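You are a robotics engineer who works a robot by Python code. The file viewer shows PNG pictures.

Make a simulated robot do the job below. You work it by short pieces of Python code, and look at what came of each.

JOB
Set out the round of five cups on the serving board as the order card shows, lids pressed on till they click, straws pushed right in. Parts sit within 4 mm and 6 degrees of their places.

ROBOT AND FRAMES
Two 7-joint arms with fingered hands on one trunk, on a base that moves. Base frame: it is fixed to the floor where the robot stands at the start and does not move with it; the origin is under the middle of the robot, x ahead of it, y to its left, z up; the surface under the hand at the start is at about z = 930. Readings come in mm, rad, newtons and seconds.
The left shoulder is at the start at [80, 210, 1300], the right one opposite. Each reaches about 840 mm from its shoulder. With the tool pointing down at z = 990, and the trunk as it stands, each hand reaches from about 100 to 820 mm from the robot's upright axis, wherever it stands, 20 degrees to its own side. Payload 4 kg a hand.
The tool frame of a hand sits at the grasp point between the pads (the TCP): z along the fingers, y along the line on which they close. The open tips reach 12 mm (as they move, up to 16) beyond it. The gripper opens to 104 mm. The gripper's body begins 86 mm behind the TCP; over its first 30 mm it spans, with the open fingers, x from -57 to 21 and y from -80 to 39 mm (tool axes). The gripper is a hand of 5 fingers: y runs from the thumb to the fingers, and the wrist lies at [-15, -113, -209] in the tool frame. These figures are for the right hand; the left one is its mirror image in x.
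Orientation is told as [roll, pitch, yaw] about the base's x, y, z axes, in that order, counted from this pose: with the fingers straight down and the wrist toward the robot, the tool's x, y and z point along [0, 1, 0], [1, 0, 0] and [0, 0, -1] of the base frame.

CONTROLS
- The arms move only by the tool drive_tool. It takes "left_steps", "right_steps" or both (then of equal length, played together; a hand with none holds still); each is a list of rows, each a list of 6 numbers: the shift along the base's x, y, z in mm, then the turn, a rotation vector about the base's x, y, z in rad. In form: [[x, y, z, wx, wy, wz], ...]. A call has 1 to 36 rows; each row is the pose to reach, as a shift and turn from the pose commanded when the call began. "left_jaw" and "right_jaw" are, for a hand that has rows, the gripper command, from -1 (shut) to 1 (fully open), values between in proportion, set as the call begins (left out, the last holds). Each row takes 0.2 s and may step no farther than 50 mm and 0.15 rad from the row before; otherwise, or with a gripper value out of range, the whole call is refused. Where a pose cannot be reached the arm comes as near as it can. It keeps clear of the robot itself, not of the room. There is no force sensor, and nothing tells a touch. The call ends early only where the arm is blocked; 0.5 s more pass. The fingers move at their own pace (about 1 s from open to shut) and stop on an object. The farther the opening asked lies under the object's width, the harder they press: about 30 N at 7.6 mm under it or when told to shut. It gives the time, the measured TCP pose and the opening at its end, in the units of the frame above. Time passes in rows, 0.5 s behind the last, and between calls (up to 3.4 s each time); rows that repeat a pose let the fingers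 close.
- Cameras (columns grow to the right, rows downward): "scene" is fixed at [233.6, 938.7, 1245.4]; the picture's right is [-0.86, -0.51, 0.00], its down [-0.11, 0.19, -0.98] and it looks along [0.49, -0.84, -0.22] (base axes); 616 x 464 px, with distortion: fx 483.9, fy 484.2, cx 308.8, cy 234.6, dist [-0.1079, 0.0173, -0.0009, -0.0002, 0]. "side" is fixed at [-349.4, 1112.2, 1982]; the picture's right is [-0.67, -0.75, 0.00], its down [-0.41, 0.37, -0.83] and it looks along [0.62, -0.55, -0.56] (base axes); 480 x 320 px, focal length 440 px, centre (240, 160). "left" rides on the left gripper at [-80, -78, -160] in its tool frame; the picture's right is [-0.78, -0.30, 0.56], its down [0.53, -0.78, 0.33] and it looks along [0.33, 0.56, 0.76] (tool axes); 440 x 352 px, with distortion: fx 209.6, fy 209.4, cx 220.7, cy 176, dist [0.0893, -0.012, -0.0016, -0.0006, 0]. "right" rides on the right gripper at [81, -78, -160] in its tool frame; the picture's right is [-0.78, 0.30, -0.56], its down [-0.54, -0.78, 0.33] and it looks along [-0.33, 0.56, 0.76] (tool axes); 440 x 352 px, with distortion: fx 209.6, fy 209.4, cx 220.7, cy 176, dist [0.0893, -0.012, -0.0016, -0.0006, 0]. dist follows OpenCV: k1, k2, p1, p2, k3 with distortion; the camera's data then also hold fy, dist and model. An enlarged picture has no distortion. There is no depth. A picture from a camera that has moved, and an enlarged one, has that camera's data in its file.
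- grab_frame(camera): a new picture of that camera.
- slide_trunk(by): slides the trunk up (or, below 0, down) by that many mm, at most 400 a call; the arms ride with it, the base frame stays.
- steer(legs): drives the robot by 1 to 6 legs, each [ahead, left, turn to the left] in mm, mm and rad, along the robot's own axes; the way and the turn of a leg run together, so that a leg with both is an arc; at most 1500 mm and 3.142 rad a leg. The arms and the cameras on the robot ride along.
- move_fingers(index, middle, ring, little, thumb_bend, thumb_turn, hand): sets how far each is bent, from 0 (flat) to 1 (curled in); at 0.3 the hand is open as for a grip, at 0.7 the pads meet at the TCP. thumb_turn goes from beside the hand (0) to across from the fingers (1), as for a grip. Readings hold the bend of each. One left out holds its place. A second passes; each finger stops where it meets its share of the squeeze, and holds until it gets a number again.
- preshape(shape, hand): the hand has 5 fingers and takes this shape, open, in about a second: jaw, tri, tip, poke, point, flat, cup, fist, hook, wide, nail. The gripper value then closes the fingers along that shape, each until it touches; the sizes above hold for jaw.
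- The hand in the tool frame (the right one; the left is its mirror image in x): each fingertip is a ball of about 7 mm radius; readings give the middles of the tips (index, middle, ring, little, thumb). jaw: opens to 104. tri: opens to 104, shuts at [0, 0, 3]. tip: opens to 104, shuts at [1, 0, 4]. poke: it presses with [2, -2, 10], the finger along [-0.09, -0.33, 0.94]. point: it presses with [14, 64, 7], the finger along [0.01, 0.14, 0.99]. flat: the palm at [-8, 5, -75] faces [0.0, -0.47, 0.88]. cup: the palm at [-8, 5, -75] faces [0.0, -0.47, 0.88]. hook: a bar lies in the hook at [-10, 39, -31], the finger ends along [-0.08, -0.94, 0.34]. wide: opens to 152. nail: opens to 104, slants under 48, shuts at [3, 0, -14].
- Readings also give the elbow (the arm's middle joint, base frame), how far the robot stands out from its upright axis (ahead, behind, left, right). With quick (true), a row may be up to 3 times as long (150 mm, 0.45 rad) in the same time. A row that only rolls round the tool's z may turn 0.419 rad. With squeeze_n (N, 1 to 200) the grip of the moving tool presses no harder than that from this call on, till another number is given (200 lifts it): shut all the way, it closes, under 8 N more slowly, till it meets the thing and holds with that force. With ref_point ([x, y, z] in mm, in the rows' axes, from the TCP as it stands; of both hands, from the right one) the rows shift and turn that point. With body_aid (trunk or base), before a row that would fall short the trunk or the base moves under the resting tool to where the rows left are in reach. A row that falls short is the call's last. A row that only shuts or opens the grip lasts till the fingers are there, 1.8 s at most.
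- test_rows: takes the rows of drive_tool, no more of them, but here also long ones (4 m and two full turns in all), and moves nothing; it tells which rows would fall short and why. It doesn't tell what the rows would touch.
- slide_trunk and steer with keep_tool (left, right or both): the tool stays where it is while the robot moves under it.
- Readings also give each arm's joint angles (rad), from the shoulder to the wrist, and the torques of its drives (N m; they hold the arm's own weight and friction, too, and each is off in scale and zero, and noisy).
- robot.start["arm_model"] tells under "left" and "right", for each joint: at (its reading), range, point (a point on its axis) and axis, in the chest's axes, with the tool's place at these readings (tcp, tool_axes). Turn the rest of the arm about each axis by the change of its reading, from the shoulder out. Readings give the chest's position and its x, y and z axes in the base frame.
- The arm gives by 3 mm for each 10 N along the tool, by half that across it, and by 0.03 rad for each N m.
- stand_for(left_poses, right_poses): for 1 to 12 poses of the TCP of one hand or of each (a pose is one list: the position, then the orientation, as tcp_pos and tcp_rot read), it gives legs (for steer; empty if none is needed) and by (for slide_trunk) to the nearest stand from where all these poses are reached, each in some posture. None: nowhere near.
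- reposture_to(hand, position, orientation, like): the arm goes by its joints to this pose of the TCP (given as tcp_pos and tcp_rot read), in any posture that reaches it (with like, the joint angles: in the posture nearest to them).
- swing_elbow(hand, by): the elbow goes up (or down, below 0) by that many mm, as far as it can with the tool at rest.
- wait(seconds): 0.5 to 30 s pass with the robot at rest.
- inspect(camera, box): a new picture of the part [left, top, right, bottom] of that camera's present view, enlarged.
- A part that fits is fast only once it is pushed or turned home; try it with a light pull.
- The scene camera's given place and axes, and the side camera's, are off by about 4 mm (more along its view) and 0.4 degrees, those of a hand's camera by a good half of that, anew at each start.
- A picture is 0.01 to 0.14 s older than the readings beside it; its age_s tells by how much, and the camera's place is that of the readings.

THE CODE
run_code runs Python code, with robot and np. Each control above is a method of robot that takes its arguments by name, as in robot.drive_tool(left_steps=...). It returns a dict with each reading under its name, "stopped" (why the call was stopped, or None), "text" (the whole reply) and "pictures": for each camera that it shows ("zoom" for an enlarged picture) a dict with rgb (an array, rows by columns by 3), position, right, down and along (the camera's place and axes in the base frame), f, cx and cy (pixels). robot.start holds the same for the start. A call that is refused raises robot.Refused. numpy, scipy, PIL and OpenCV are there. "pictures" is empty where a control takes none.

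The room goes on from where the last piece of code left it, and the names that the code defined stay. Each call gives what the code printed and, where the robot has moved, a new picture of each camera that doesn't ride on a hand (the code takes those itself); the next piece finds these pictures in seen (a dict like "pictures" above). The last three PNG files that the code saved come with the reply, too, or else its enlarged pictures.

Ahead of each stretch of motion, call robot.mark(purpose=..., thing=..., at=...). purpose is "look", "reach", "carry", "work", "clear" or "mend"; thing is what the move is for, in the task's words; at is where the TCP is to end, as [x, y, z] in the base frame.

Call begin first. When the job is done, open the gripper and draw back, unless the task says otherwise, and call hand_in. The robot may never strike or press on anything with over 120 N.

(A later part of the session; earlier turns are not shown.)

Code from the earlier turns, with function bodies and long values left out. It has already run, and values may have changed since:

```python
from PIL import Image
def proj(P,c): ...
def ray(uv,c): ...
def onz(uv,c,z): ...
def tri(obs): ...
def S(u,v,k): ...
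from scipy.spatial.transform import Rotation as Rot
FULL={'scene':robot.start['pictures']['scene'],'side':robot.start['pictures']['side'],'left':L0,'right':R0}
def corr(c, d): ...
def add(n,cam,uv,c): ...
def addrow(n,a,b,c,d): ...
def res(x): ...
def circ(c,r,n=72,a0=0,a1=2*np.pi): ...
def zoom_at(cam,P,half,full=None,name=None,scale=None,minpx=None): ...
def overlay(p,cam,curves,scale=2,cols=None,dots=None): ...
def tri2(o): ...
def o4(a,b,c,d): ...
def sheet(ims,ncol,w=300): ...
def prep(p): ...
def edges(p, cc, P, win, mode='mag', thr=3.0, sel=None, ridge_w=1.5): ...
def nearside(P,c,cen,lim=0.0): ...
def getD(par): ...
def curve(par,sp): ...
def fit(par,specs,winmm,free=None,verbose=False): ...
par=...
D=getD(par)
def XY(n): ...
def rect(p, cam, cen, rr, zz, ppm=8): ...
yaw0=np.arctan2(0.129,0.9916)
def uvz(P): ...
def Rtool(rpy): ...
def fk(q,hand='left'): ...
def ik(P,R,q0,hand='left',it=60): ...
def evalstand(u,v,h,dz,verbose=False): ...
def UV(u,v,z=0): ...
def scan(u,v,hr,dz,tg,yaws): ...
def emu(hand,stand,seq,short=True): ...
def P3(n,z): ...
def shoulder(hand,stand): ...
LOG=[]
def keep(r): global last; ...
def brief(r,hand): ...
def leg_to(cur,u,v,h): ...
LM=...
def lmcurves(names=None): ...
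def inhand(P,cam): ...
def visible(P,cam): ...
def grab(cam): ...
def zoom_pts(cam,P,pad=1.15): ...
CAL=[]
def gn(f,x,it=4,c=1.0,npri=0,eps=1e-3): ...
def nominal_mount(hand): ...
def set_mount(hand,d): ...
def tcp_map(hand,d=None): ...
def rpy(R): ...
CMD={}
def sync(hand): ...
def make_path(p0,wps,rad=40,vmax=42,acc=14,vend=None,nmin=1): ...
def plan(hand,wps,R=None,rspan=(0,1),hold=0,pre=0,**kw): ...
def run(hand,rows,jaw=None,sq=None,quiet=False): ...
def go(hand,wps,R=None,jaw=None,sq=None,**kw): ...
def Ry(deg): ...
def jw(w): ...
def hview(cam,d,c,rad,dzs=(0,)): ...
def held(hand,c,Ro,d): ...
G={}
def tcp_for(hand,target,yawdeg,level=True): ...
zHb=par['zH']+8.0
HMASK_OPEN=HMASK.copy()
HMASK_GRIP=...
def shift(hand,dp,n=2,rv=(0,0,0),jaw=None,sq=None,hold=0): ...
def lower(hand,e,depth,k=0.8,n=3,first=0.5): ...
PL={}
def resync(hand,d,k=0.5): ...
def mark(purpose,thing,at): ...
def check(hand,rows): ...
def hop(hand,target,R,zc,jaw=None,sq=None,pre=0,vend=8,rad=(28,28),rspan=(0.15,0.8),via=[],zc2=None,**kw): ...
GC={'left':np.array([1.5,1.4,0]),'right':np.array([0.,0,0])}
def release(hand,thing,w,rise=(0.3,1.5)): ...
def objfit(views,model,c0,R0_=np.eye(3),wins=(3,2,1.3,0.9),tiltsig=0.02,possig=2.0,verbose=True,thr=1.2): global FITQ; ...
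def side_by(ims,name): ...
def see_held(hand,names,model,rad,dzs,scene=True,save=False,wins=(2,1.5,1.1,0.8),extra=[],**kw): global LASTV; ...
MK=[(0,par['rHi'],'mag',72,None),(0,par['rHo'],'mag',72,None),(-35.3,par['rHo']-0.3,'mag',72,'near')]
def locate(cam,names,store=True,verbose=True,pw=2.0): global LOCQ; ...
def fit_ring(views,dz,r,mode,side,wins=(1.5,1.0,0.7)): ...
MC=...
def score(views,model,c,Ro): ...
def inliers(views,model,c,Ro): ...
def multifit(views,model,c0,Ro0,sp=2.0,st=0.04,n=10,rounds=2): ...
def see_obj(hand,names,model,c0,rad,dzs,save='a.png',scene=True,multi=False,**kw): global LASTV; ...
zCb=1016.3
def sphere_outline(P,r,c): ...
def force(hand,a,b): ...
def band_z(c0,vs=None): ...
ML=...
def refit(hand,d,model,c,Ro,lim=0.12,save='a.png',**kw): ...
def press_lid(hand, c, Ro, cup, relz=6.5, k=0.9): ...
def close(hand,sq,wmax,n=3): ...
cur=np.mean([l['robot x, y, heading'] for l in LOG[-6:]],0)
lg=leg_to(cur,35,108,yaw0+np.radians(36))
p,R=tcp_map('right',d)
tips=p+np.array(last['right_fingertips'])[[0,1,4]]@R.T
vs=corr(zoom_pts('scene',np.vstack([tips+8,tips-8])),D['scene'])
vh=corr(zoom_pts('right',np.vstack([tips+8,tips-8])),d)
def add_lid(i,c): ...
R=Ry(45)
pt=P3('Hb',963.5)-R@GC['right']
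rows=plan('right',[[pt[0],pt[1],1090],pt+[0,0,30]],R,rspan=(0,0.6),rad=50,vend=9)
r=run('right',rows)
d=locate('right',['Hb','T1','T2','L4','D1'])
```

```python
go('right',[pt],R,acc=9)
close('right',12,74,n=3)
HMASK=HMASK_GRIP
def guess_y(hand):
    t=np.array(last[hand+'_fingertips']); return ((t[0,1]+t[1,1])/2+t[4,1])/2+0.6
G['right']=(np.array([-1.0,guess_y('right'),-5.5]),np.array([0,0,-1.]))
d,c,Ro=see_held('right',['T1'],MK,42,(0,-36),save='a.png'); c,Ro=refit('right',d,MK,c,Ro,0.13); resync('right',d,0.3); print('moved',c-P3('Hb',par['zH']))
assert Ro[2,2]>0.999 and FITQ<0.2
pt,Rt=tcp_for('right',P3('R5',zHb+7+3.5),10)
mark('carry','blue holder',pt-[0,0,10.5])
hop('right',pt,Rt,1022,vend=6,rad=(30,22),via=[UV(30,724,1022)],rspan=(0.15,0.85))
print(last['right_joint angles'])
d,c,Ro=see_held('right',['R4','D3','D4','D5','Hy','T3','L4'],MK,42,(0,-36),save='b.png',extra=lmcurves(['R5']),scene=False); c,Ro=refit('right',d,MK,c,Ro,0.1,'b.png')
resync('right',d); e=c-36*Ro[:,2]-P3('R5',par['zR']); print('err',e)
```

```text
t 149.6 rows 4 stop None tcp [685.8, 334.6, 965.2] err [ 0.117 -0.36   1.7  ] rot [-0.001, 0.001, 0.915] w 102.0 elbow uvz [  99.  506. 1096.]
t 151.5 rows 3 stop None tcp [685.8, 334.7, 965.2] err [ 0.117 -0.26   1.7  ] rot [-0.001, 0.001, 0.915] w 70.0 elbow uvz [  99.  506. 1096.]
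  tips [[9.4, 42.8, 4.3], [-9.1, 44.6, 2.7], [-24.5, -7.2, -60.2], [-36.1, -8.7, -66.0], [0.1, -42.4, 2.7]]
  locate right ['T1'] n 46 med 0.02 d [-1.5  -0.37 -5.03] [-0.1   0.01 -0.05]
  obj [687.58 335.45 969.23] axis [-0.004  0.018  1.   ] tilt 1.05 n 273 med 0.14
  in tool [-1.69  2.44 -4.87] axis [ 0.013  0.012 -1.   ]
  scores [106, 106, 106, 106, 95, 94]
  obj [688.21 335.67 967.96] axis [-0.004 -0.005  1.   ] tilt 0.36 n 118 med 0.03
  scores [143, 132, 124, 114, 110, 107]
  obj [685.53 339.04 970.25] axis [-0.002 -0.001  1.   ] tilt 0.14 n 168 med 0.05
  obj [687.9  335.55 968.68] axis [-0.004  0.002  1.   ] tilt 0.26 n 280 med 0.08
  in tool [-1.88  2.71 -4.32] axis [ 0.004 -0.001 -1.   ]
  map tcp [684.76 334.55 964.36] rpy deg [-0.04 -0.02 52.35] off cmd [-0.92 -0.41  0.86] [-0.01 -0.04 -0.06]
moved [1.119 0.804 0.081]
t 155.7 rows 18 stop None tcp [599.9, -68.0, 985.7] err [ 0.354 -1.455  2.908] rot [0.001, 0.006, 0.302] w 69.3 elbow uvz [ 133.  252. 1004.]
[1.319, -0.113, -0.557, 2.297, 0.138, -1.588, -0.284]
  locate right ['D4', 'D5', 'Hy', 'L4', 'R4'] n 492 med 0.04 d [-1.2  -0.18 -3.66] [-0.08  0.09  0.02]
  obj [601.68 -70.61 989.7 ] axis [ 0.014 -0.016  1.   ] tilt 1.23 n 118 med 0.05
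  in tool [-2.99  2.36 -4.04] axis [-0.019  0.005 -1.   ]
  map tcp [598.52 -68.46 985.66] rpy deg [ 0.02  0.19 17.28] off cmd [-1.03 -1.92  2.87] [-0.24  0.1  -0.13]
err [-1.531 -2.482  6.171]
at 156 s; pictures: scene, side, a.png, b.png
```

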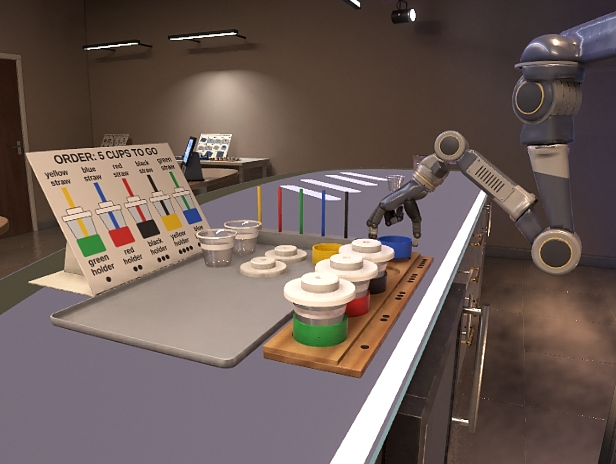

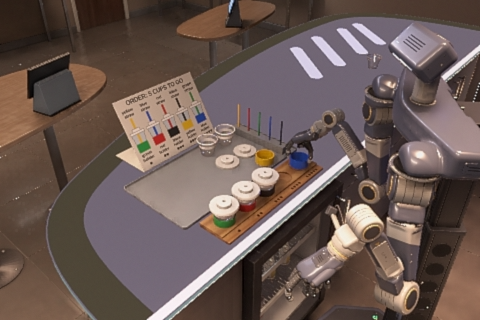

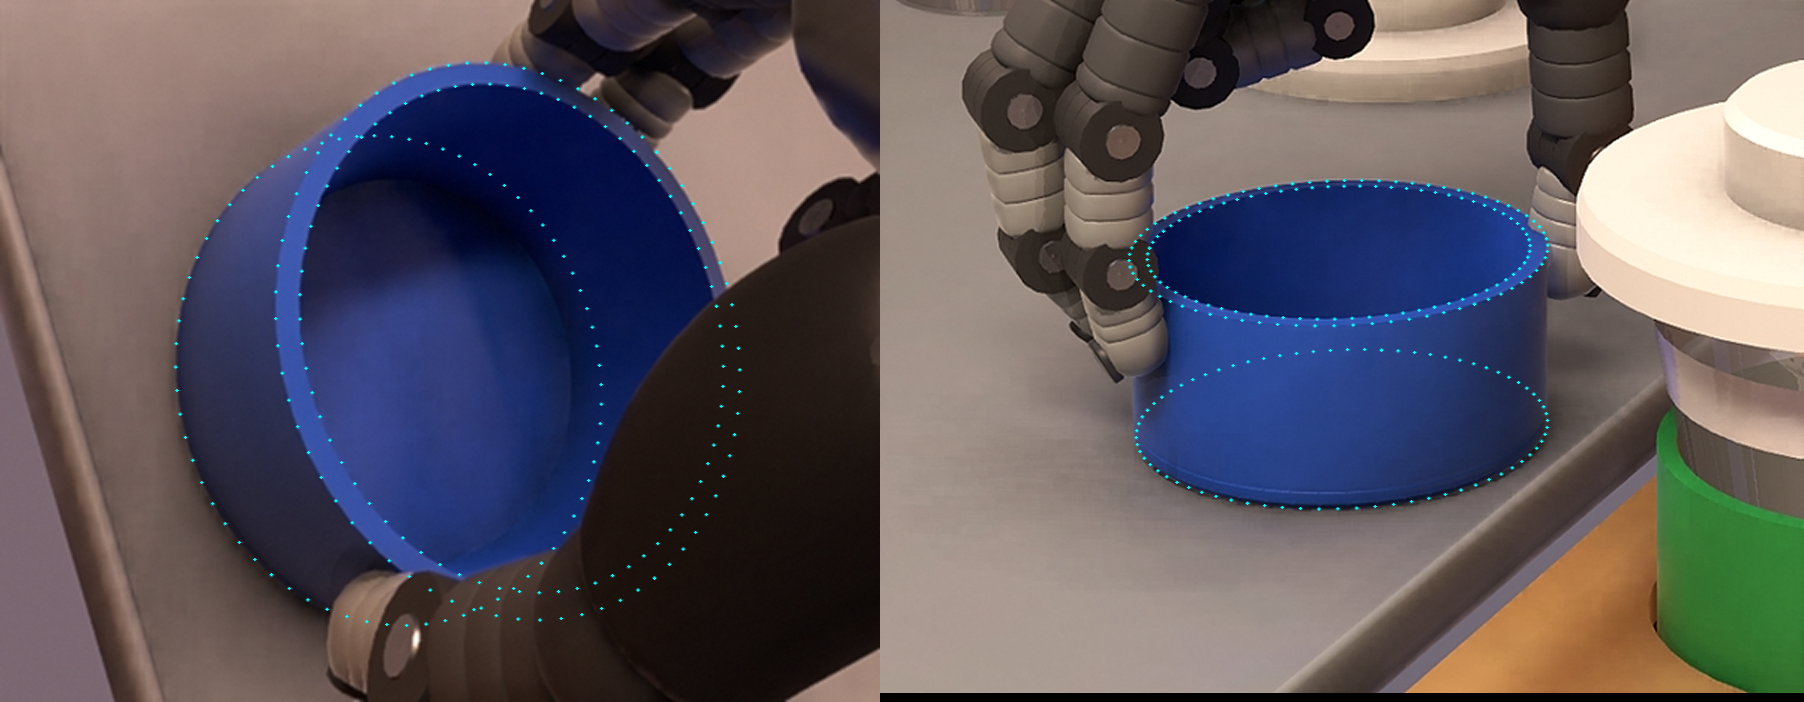

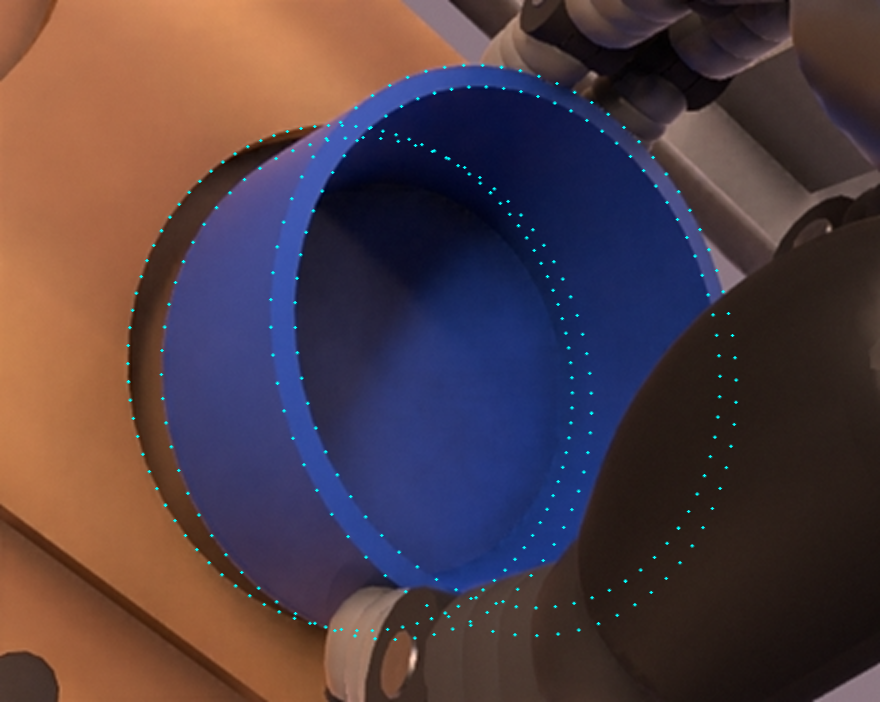

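```python
def see_held(hand,names,model,rad,dzs,scene=True,save=False,wins=(2,1.5,1.1,0.8),extra=[],side=False,**kw):
    global LASTV
    d=locate(hand,names); p,R=tcp_map(hand,d); c0=p+R@G[hand][0]; a=R@G[hand][1]
    Ro0=Rot.from_rotvec(np.cross([0,0,1],a)).as_matrix()
    vw=[(hview(hand,d,c0,rad,dzs),hand)]
    for cam,on in (('scene',scene),('side',side)):
        if on: grab(cam); vw.append((hview(cam,D[cam],c0,rad+3,dzs),None))
    LASTV=vw
    c,Ro,cv_=objfit(vw,model,c0,Ro0,wins=wins,**kw)
    if save: side_by([overlay(p_,None,cv_+extra,1.6 if cam else 1.2) for p_,cam in vw],save if isinstance(save,str) else 'a.png')
    held(hand,c,Ro,d); return d,c,Ro
NM5=['R4','D4','D5','Hy','L4']
d,c,Ro=see_held('right',NM5,MK,42,(0,-36),save='b.png',extra=lmcurves(['R5']),side=True,wins=(1.2,1,0.8))
e=c-36*Ro[:,2]-P3('R5',par['zR']); print('err',e); assert FITQ<0.12
rv=np.cross(Ro[:,2],[0,0,1]); p,R_=tcp_map('right',d); b=c-36*Ro[:,2]-p
shift('right',np.r_[-0.85*e[:2],1.8-e[2]]-np.cross(rv,b),2,rv=rv)
d,c,Ro=see_held('right',NM5,MK,42,(0,-36),save='a.png',extra=lmcurves(['R5']),side=True,wins=(1.2,1,0.8))
e=c-36*Ro[:,2]-P3('R5',par['zR']); print('err',e); resync('right',d,0.3)
```

```text
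locate right ['D4', 'D5', 'Hy', 'L4', 'R4'] n 492 med 0.03 d [-1.18 -0.18 -3.66] [-0.08  0.09  0.02]
  obj [601.79 -70.62 989.49] axis [ 0.014 -0.017  1.   ] tilt 1.25 n 414 med 0.09
  in tool [-3.03  2.47 -3.84] axis [-0.02   0.005 -1.   ]
err [-1.426 -2.488  5.966]
t 156.8 rows 2 stop None tcp [599.7, -65.0, 981.5] err [-0.087 -0.143  1.504] rot [-0.013, -0.005, 0.3] w 69.5 elbow uvz [ 134.  243. 1007.]
  locate right ['D4', 'D5', 'Hy', 'L4', 'R4'] n 488 med 0.03 d [-1.79  0.24 -4.81] [-0.05  0.04 -0.06]
  obj [602.52 -67.78 984.17] axis [-0.001 -0.01   1.   ] tilt 0.60 n 404 med 0.09
  in tool [-2.74  2.44 -3.83] axis [-0.023  0.003 -1.   ]
err [-0.161  0.135  0.643]
  map tcp [599.42 -65.93 980.29] rpy deg [-0.78 -0.4  17.23] off cmd [-0.36 -1.07  0.29] [ 0.25  0.07 -0.12]
at 157 s; pictures: scene, side
```

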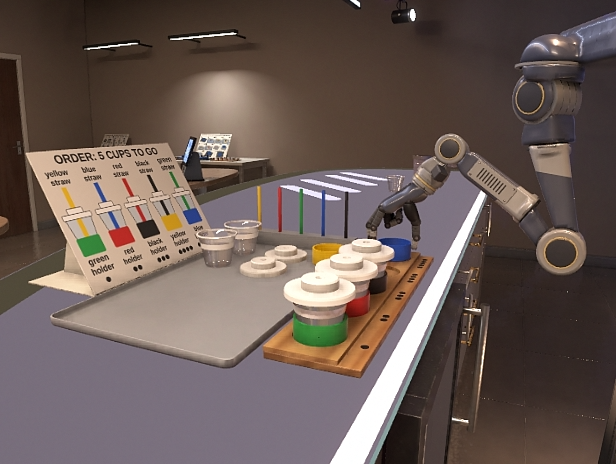

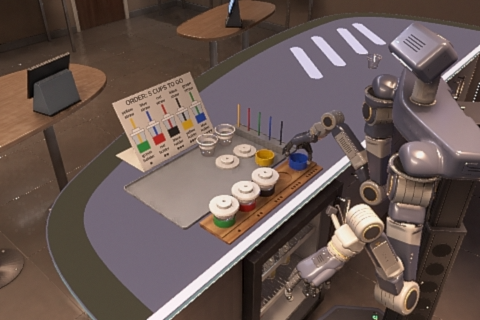

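```python
lower('right',e,e[2]+7.0+0.6,k=0.5,n=2,first=2.5)
d,c,Ro=see_held('right',NM5,MK[:2],42,(0,-36),save=False,side=True,wins=(2,1.2,0.8))
print('err',c-P3('R5',zHb)); resync('right',d,0.3)
cv_=[c+circ([0,0,dz],r_,n)@Ro.T for dz,r_,m_,n,s_ in MK[:2]]
side_by([overlay(LASTV[0][0],None,cv_,1.6),overlay(LASTV[2][0],None,cv_,1.6)],'a.png')
```

```text
t 157.7 rows 3 stop None tcp [600.3, -64.9, 973.2] err [0.541 0.346 1.358] rot [-0.015, -0.005, 0.3] w 69.1 elbow uvz [ 124.  234. 1006.]
  locate right ['D4', 'D5', 'Hy', 'L4', 'R4'] n 489 med 0.03 d [-0.78  0.07 -4.45] [-0.04  0.08 -0.05]
  obj [602.83 -67.06 976.59] axis [ 0. -0.  1.] tilt 0.01 n 322 med 0.08
  in tool [-2.63  2.43 -4.02] axis [-0.014  0.007 -1.   ]
err [ 0.126  0.483 -0.015]
  map tcp [599.77 -65.31 972.51] rpy deg [-0.8  -0.42 17.25] off cmd [ 0.01 -0.06  0.67] [ 0.16  0.02 -0.06]
at 158 s; pictures: scene, side, a.png
```

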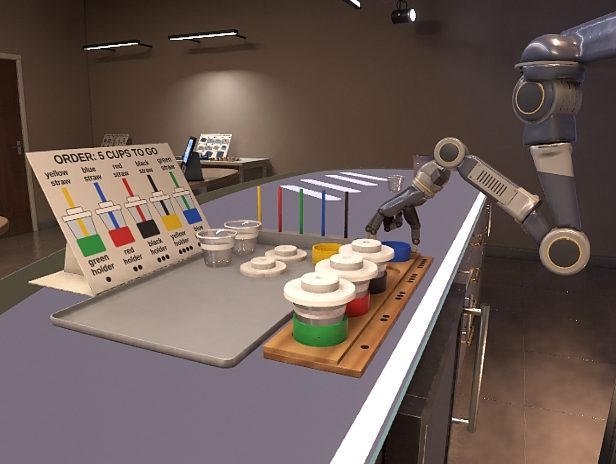

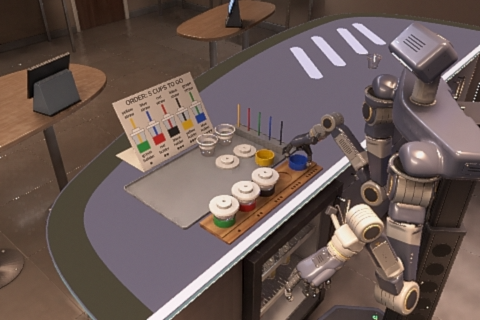

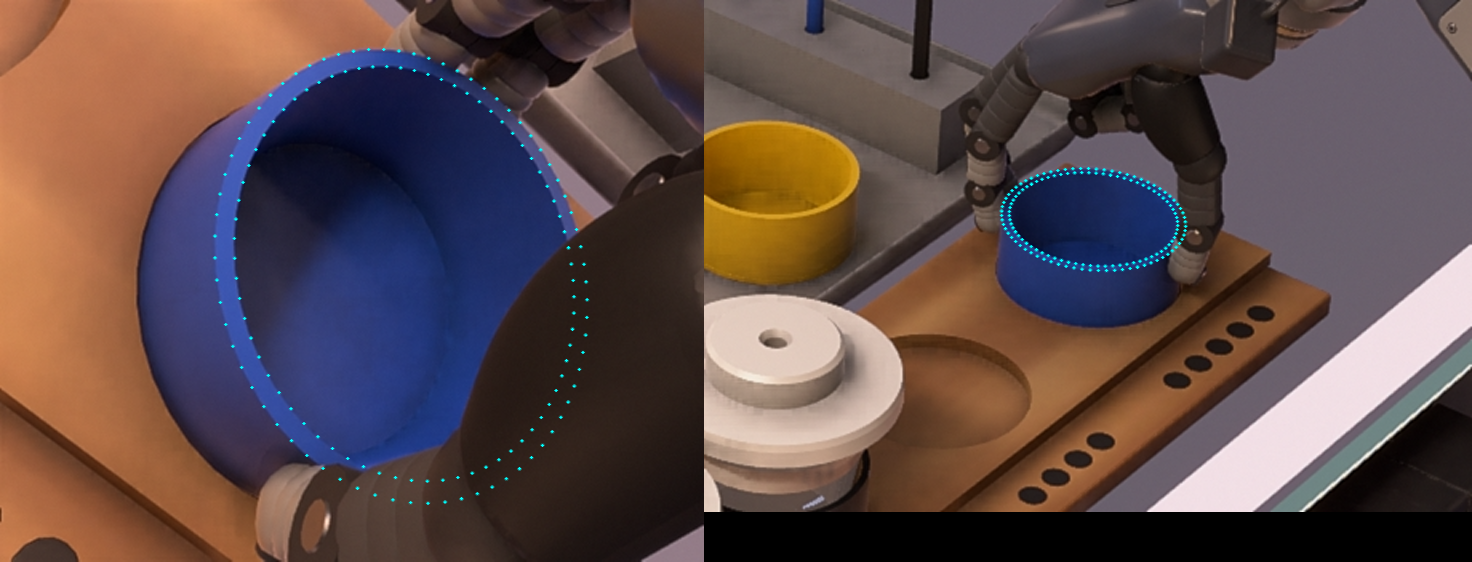

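```python
PL['H5']=c.copy(); GC['right']=np.array([-1.8,2.0,0])
R=Ry(10); pt=P3('Hy',963.0)-R@GC['right']
r=release('right','blue holder',104); assert r['right_fingertips'][0][1]>50
mark('reach','yellow holder',pt)
hop('right',pt,R,1008,rad=(22,22))
close('right',12,74,n=3)
G['right']=(np.array([-1.8,guess_y('right')+1,-5.0]),np.array([0,0,-1.]))
d,c,Ro=see_held('right',['R4','L4','L5','T3'],MK,42,(0,-36),save='a.png'); c,Ro=refit('right',d,MK,c,Ro,0.13); resync('right',d,0.4); print('moved',c-P3('Hy',par['zH']))
assert Ro[2,2]>0.999 and FITQ<0.2
pt,Rt=tcp_for('right',P3('R4',zHb+7+3.0),18)
mark('carry','yellow holder',pt-[0,0,10])
hop('right',pt,Rt,1012,vend=6,rad=(25,22),rspan=(0.15,0.85))
NM4=['D3','D4','D5','T3','L4']
d,c,Ro=see_held('right',NM4,MK,42,(0,-36),save=False,scene=False,side=True); c,Ro=refit('right',d,MK,c,Ro,0.12,False)
cv_=[c+circ([0,0,dz],r_,n)@Ro.T for dz,r_,m_,n,s_ in MK]+lmcurves(['R4'])
side_by([overlay(LASTV[0][0],None,cv_,1.6),overlay(LASTV[1][0],None,cv_,1.6)],'b.png')
resync('right',d); e=c-36*Ro[:,2]-P3('R4',par['zR']); print('err',e)
```

```text
t 162.2 rows 9 stop None tcp [727.9, 0.9, 963.9] err [ 0.086 -0.879  0.9  ] rot [-0.003, -0.002, 0.306] w 103.6 elbow uvz [ 213.  373. 1013.]
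t 164.1 rows 3 stop None tcp [728.6, 2.5, 964.7] err [0.786 0.721 1.7  ] rot [-0.003, -0.002, 0.306] w 69.8 elbow uvz [ 213.  373. 1013.]
  tips [[9.3, 43.2, 4.3], [-9.5, 44.5, 3.8], [-25.2, -6.3, -60.4], [-35.9, -6.9, -66.8], [0.5, -42.9, 3.0]]
  locate right ['L4'] n 32 med 0.48 d [-0.25 -0.48 -4.43] [-0.09  0.04 -0.04]
  obj [732.61  -0.9  968.82] axis [-0.009 -0.002  1.   ] tilt 0.55 n 238 med 0.15
  in tool [-1.78  2.73 -5.43] axis [-0.004 -0.006 -1.   ]
  scores [108, 107, 107, 107, 107, 62]
  obj [732.16  -0.82 969.63] axis [-0.004 -0.003  1.   ] tilt 0.26 n 116 med 0.03
  scores [95, 95, 83, 78, 74, 72]
  obj [732.41  -2.28 968.1 ] axis [-0.001 -0.     1.   ] tilt 0.09 n 123 med 0.06
  obj [732.63  -0.91 968.79] axis [-0.01  -0.002  1.   ] tilt 0.60 n 238 med 0.15
  in tool [-1.79  2.74 -5.4 ] axis [-0.004 -0.007 -1.   ]
  map tcp [729.5   -0.04 963.37] rpy deg [-0.29 -0.22 17.45] off cmd [ 1.69 -1.81  0.37] [-0.21 -0.29  0.04]
moved [ 2.368 -1.565  0.186]
t 166.8 rows 10 stop None tcp [586.1, 46.0, 983.1] err [1.14  1.81  1.888] rot [-0.004, 0.011, 0.444] w 69.6 elbow uvz [ 167.  271. 1000.]
  locate right ['D3', 'D4', 'D5', 'L4', 'T3'] n 365 med 0.04 d [-1.18 -0.72 -5.33] [-0.02  0.06 -0.08]
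  obj [587.83  44.03 988.43] axis [0.009 0.004 1.   ] tilt 0.58 n 250 med 0.06
  in tool [-1.43  2.17 -6.53] axis [-0.005  0.002 -1.   ]
  map tcp [585.23  44.34 981.91] rpy deg [-0.28  0.45 25.45] off cmd [0.27 0.15 0.7 ] [-0.09  0.03  0.04]
err [-0.728  0.093  4.895]
at 167 s; pictures: scene, side, a.png, b.png
```

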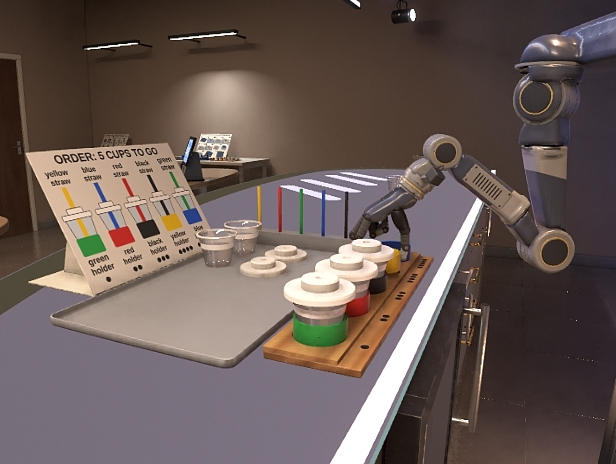

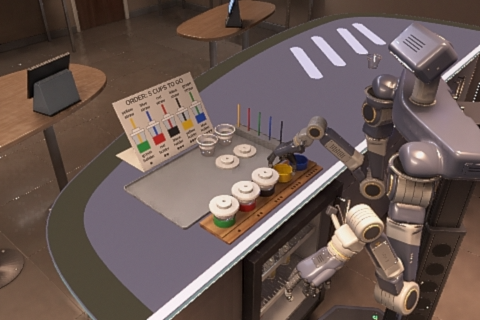

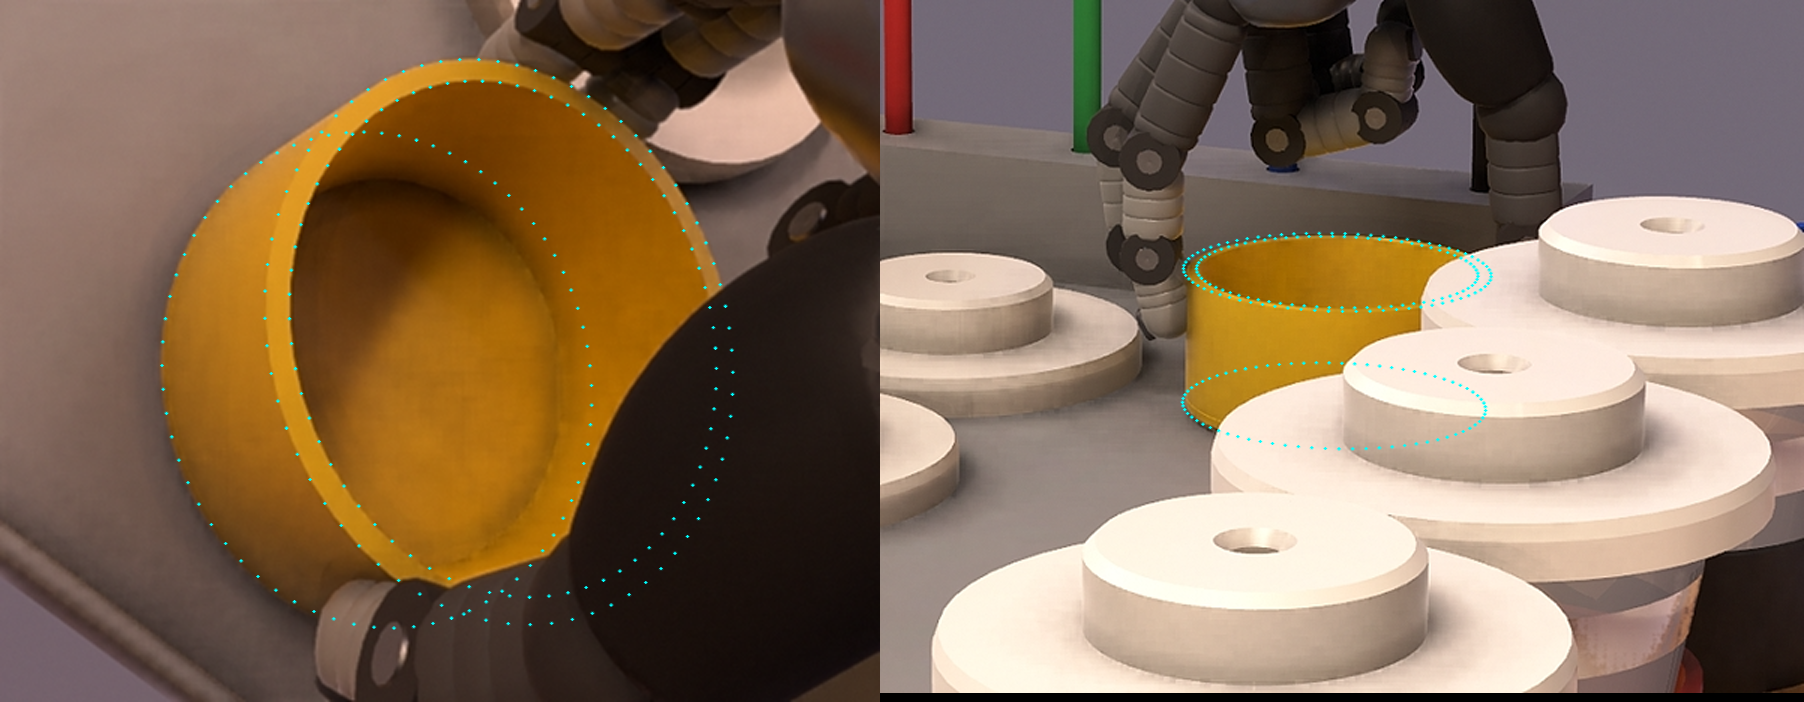

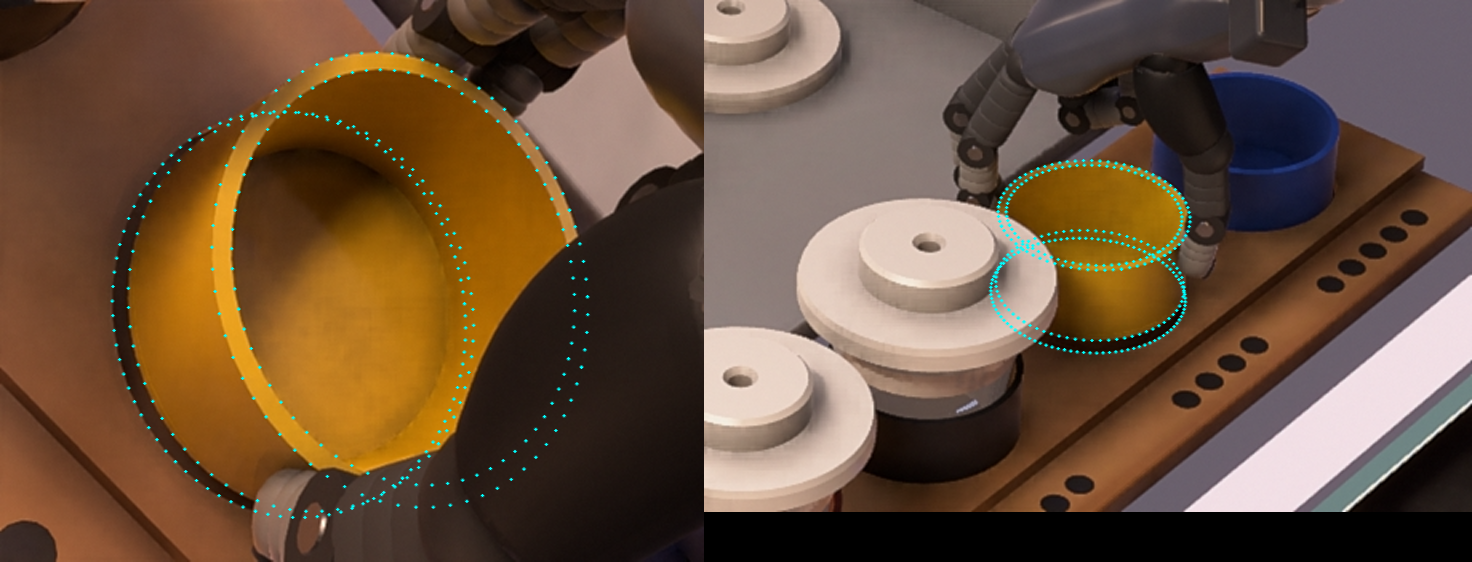

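```python
def pics(c,Ro,model,name='a.png',extra=[]):
    cv_=[c+circ([0,0,dz],r_,n)@Ro.T for dz,r_,m_,n,s_ in model]+extra
    k=min(2.0,1750/sum(p_['rgb'].shape[1] for p_,_ in LASTV)); side_by([overlay(p_,None,cv_,k) for p_,_ in LASTV],name)
lower('right',e,e[2]+7.0+0.6,k=0.9,n=3,first=2.5)
d,c,Ro=see_held('right',NM4,MK[:2],42,(0,-36),scene=False,side=True,wins=(2,1.2,0.8)); pics(c,Ro,MK[:2])
print('err',c-P3('R4',zHb)); resync('right',d,0.3)
assert abs(c[2]-zHb)<0.8 and Ro[2,2]>0.9998
PL['H4']=c.copy()
for i in (4,5): par[f'xP{i}'],par[f'yP{i}']=PL[f'H{i}'][:2]; LM[f'P{i}']=[('zP','rHi','mag',72),('zP','rHo','mag',72)]
R=Ry(6); pt=P3('C5',998)-R@np.array([-0.8,2.0,0])
r=release('right','yellow holder',104); assert r['right_fingertips'][0][1]>50
mark('reach','cup for place 5',pt)
p0=CMD['right'][0]
rows=plan('right',[[p0[0],p0[1],1030],[pt[0],pt[1],1052],pt+[0,0,22]],R,rspan=(0.15,0.8),rad=[35,25],vend=8); check('right',rows); r=run('right',rows); print(r['right_joint angles'])
HMASK=HMASK_OPEN
d,c,Ro=see_obj('right',['L4','L5','C4','C5'],MC,P3('C5',par['zC']),50,(0,-72,25),save='b.png'); print(c-P3('C5',par['zC']))
p,R_=tcp_map('right',d); print('cup in tool',R_.T@(c-p)); resync('right',d,0.6)
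```

```text
t 167.8 rows 4 stop None tcp [586.6, 45.3, 971.2] err [0.852 1.12  2.133] rot [-0.004, 0.005, 0.446] w 69.4 elbow uvz [ 158.  259. 1001.]
  locate right ['D3', 'D4', 'L4', 'T3'] n 329 med 0.04 d [-1.93 -0.12 -5.62] [0.01 0.03 0.11]
  obj [587.64  44.4  976.72] axis [0.001 0.002 1.   ] tilt 0.13 n 207 med 0.06
  in tool [-1.5   2.01 -6.81] axis [-0.003 -0.003 -1.   ]
err [-0.594  0.625  0.118]
  map tcp [585.16  44.85 969.91] rpy deg [-0.24  0.26 25.48] off cmd [-0.59  0.67  0.85] [ 0.07 -0.14  0.05]
t 177.9 rows 15 stop None tcp [954.5, 32.6, 1020.4] err [1.514 2.582 0.4  ] rot [0.002, 0.002, 0.234] w 95.3 elbow uvz [ 195.  556. 1155.]
[0.73, 1.124, -0.522, 0.723, 0.389, -1.124, 0.148]
  locate right ['C4', 'C5', 'L5'] n 124 med 0.07 d [-1.69 -0.46 -4.23] [-0.04  0.   -0.08]
  obj [ 954.82   29.81 1004.39] axis [-0.    -0.001  1.   ] tilt 0.04 n 370 med 0.11
[-0.298  0.108  0.179]
cup in tool [-1.493  0.346 14.538]
  map tcp [ 954.14   31.15 1018.93] rpy deg [ 0.14 -0.02 13.35] off cmd [ 1.16  1.13 -1.07] [ 0.14  0.01 -0.06]
at 180 s; pictures: scene, side, a.png, b.png
```

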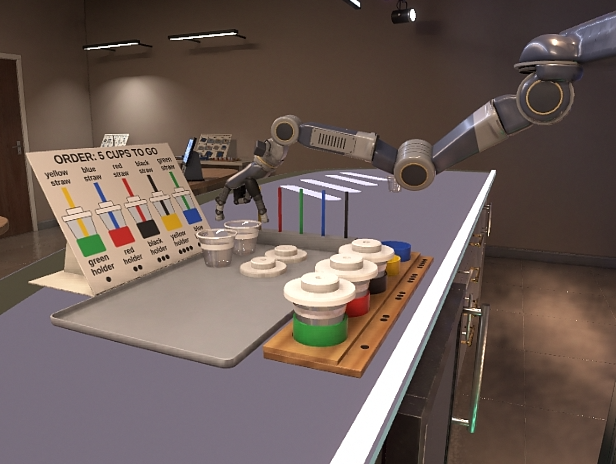

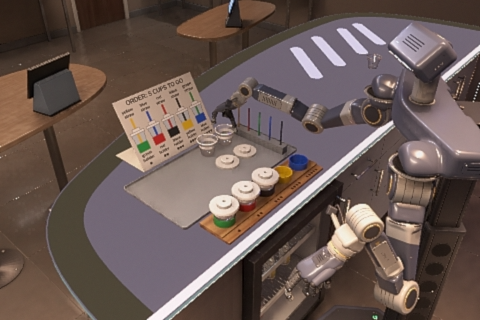

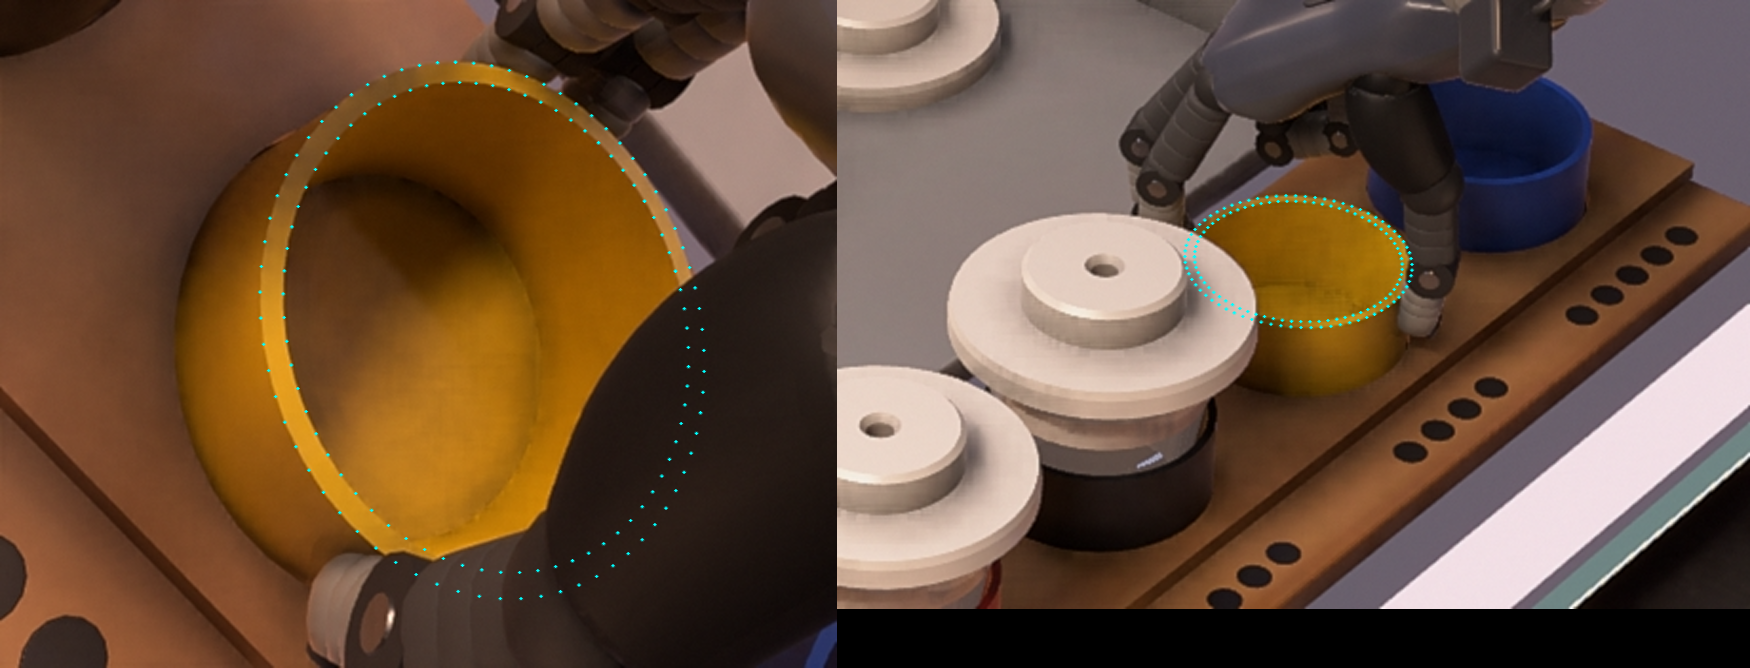

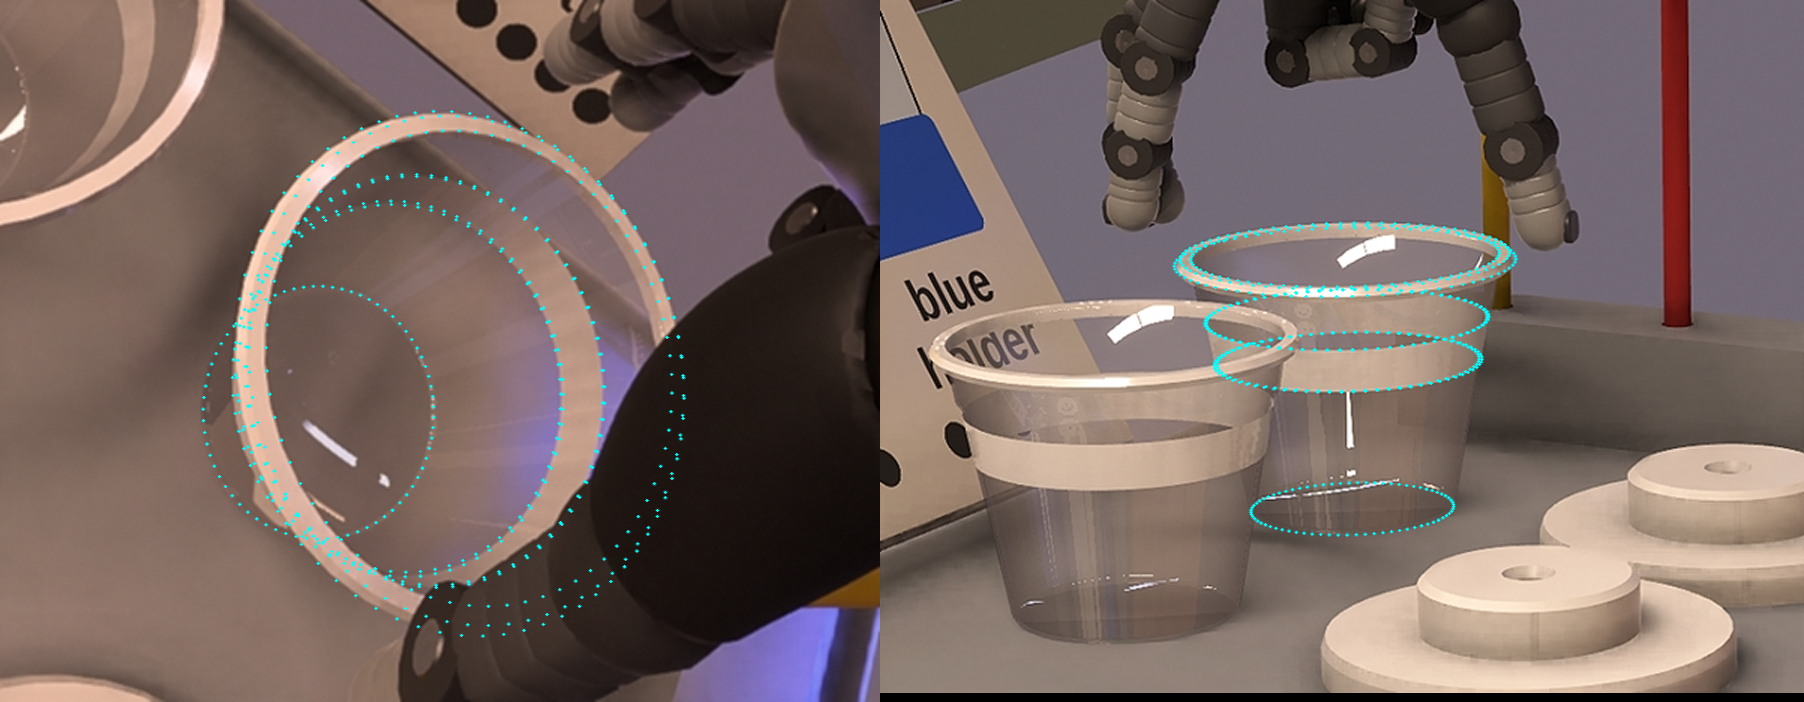

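```python
R=Ry(6); pt=P3('C5',998.0)-R@np.array([-0.8,1.8,0])
go('right',[pt],R,acc=8,rspan=(0,0.6))
close('right',4,90,n=2)
HMASK=HMASK_GRIP
G['right']=(np.array([-0.8,2.0,-6.5]),np.array([0,0,-1.]))
d,c,Ro=see_held('right',['C4','L4'],MC,50,(0,-72,15)); pics(c,Ro,MC); print('moved',c-P3('C5',par['zC']))
assert Ro[2,2]>0.998
pt,Rt=tcp_for('right',np.r_[PL['H5'][:2],zCb+37],10,level=False)
mark('carry','cup for place 5',pt-[0,0,37])
p0=CMD['right'][0]
rows=plan('right',[[p0[0],p0[1],1056],UV(90,700,1058),[pt[0],pt[1],1056],pt],Rt,rspan=(0.15,0.85),rad=[32,60,10],vend=8,acc=11,vmax=40); check('right',rows); r=run('right',rows); print(r['right_fingertips'],r['right_joint angles'])
NM5=['P4','D4','D5','L4','T3']
d,c,Ro=see_held('right',NM5,MC,50,(0,-80,15),wins=(3,2,1.5,1),side=True); c,Ro=refit('right',d,MC,c,Ro,0.2,False); pics(c,Ro,MC,'b.png'); resync('right',d)
print('err',c-np.r_[PL['H5'][:2],zCb],'bottom',c-71.6*Ro[:,2]-PL['H5'])
```

```text
t 183.0 rows 4 stop None tcp [953.1, 30.2, 999.2] err [-0.08   0.136  1.2  ] rot [0.002, 0.002, 0.234] w 95.4 elbow uvz [ 201.  551. 1148.]
t 184.3 rows 2 stop None tcp [953.1, 30.3, 999.3] err [-0.08   0.236  1.3  ] rot [0.002, 0.002, 0.234] w 81.9 elbow uvz [ 201.  551. 1148.]
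  tips [[8.5, 49.3, 4.4], [-8.9, 47.2, 4.9], [-25.4, -6.7, -55.9], [-36.1, -8.9, -61.8], [-0.7, -51.3, 2.4]]
  locate right ['C4'] n 78 med 0.06 d [-1.22  0.57 -4.98] [-0.13  0.01 -0.07]
  obj [ 954.86   29.72 1004.4 ] axis [ 0.001 -0.001  1.   ] tilt 0.07 n 364 med 0.11
  in tool [-1.03  1.73 -6.46] axis [ 0.001  0.001 -1.   ]
moved [-0.253  0.02   0.188]
t 188.4 rows 15 stop None tcp [602.0, -66.4, 1046.8] err [ 1.128  0.188 -0.044] rot [-0.001, 0.001, 0.304] w 78.1 elbow uvz [ 194.  322. 1002.]
[[8.5, 49.3, 4.4], [-8.4, 44.7, 4.2], [-25.3, -5.1, -62.0], [-36.0, -6.9, -68.4], [-0.8, -49.3, 3.0]] [1.339, 0.188, -0.651, 2.372, 0.25, -1.869, -0.056]
  locate right ['D4', 'D5', 'L4', 'P4'] n 408 med 0.04 d [-1.87 -0.12 -4.35] [-0.03  0.06 -0.05]
  obj [ 603.79  -67.23 1053.07] axis [-0.005  0.034  0.999] tilt 1.96 n 600 med 0.15
  in tool [-1.04  2.69 -7.62] axis [ 0.031  0.008 -1.   ]
  map tcp [ 600.93  -67.06 1045.44] rpy deg [-0.15 -0.12 17.45] off cmd [ 0.06 -0.47 -1.4 ] [-0.11 -0.15  0.04]
err [ 0.958 -0.176 36.767] bottom [ 1.294 -2.596  4.924]
at 188 s; pictures: scene, side, a.png, b.png
```

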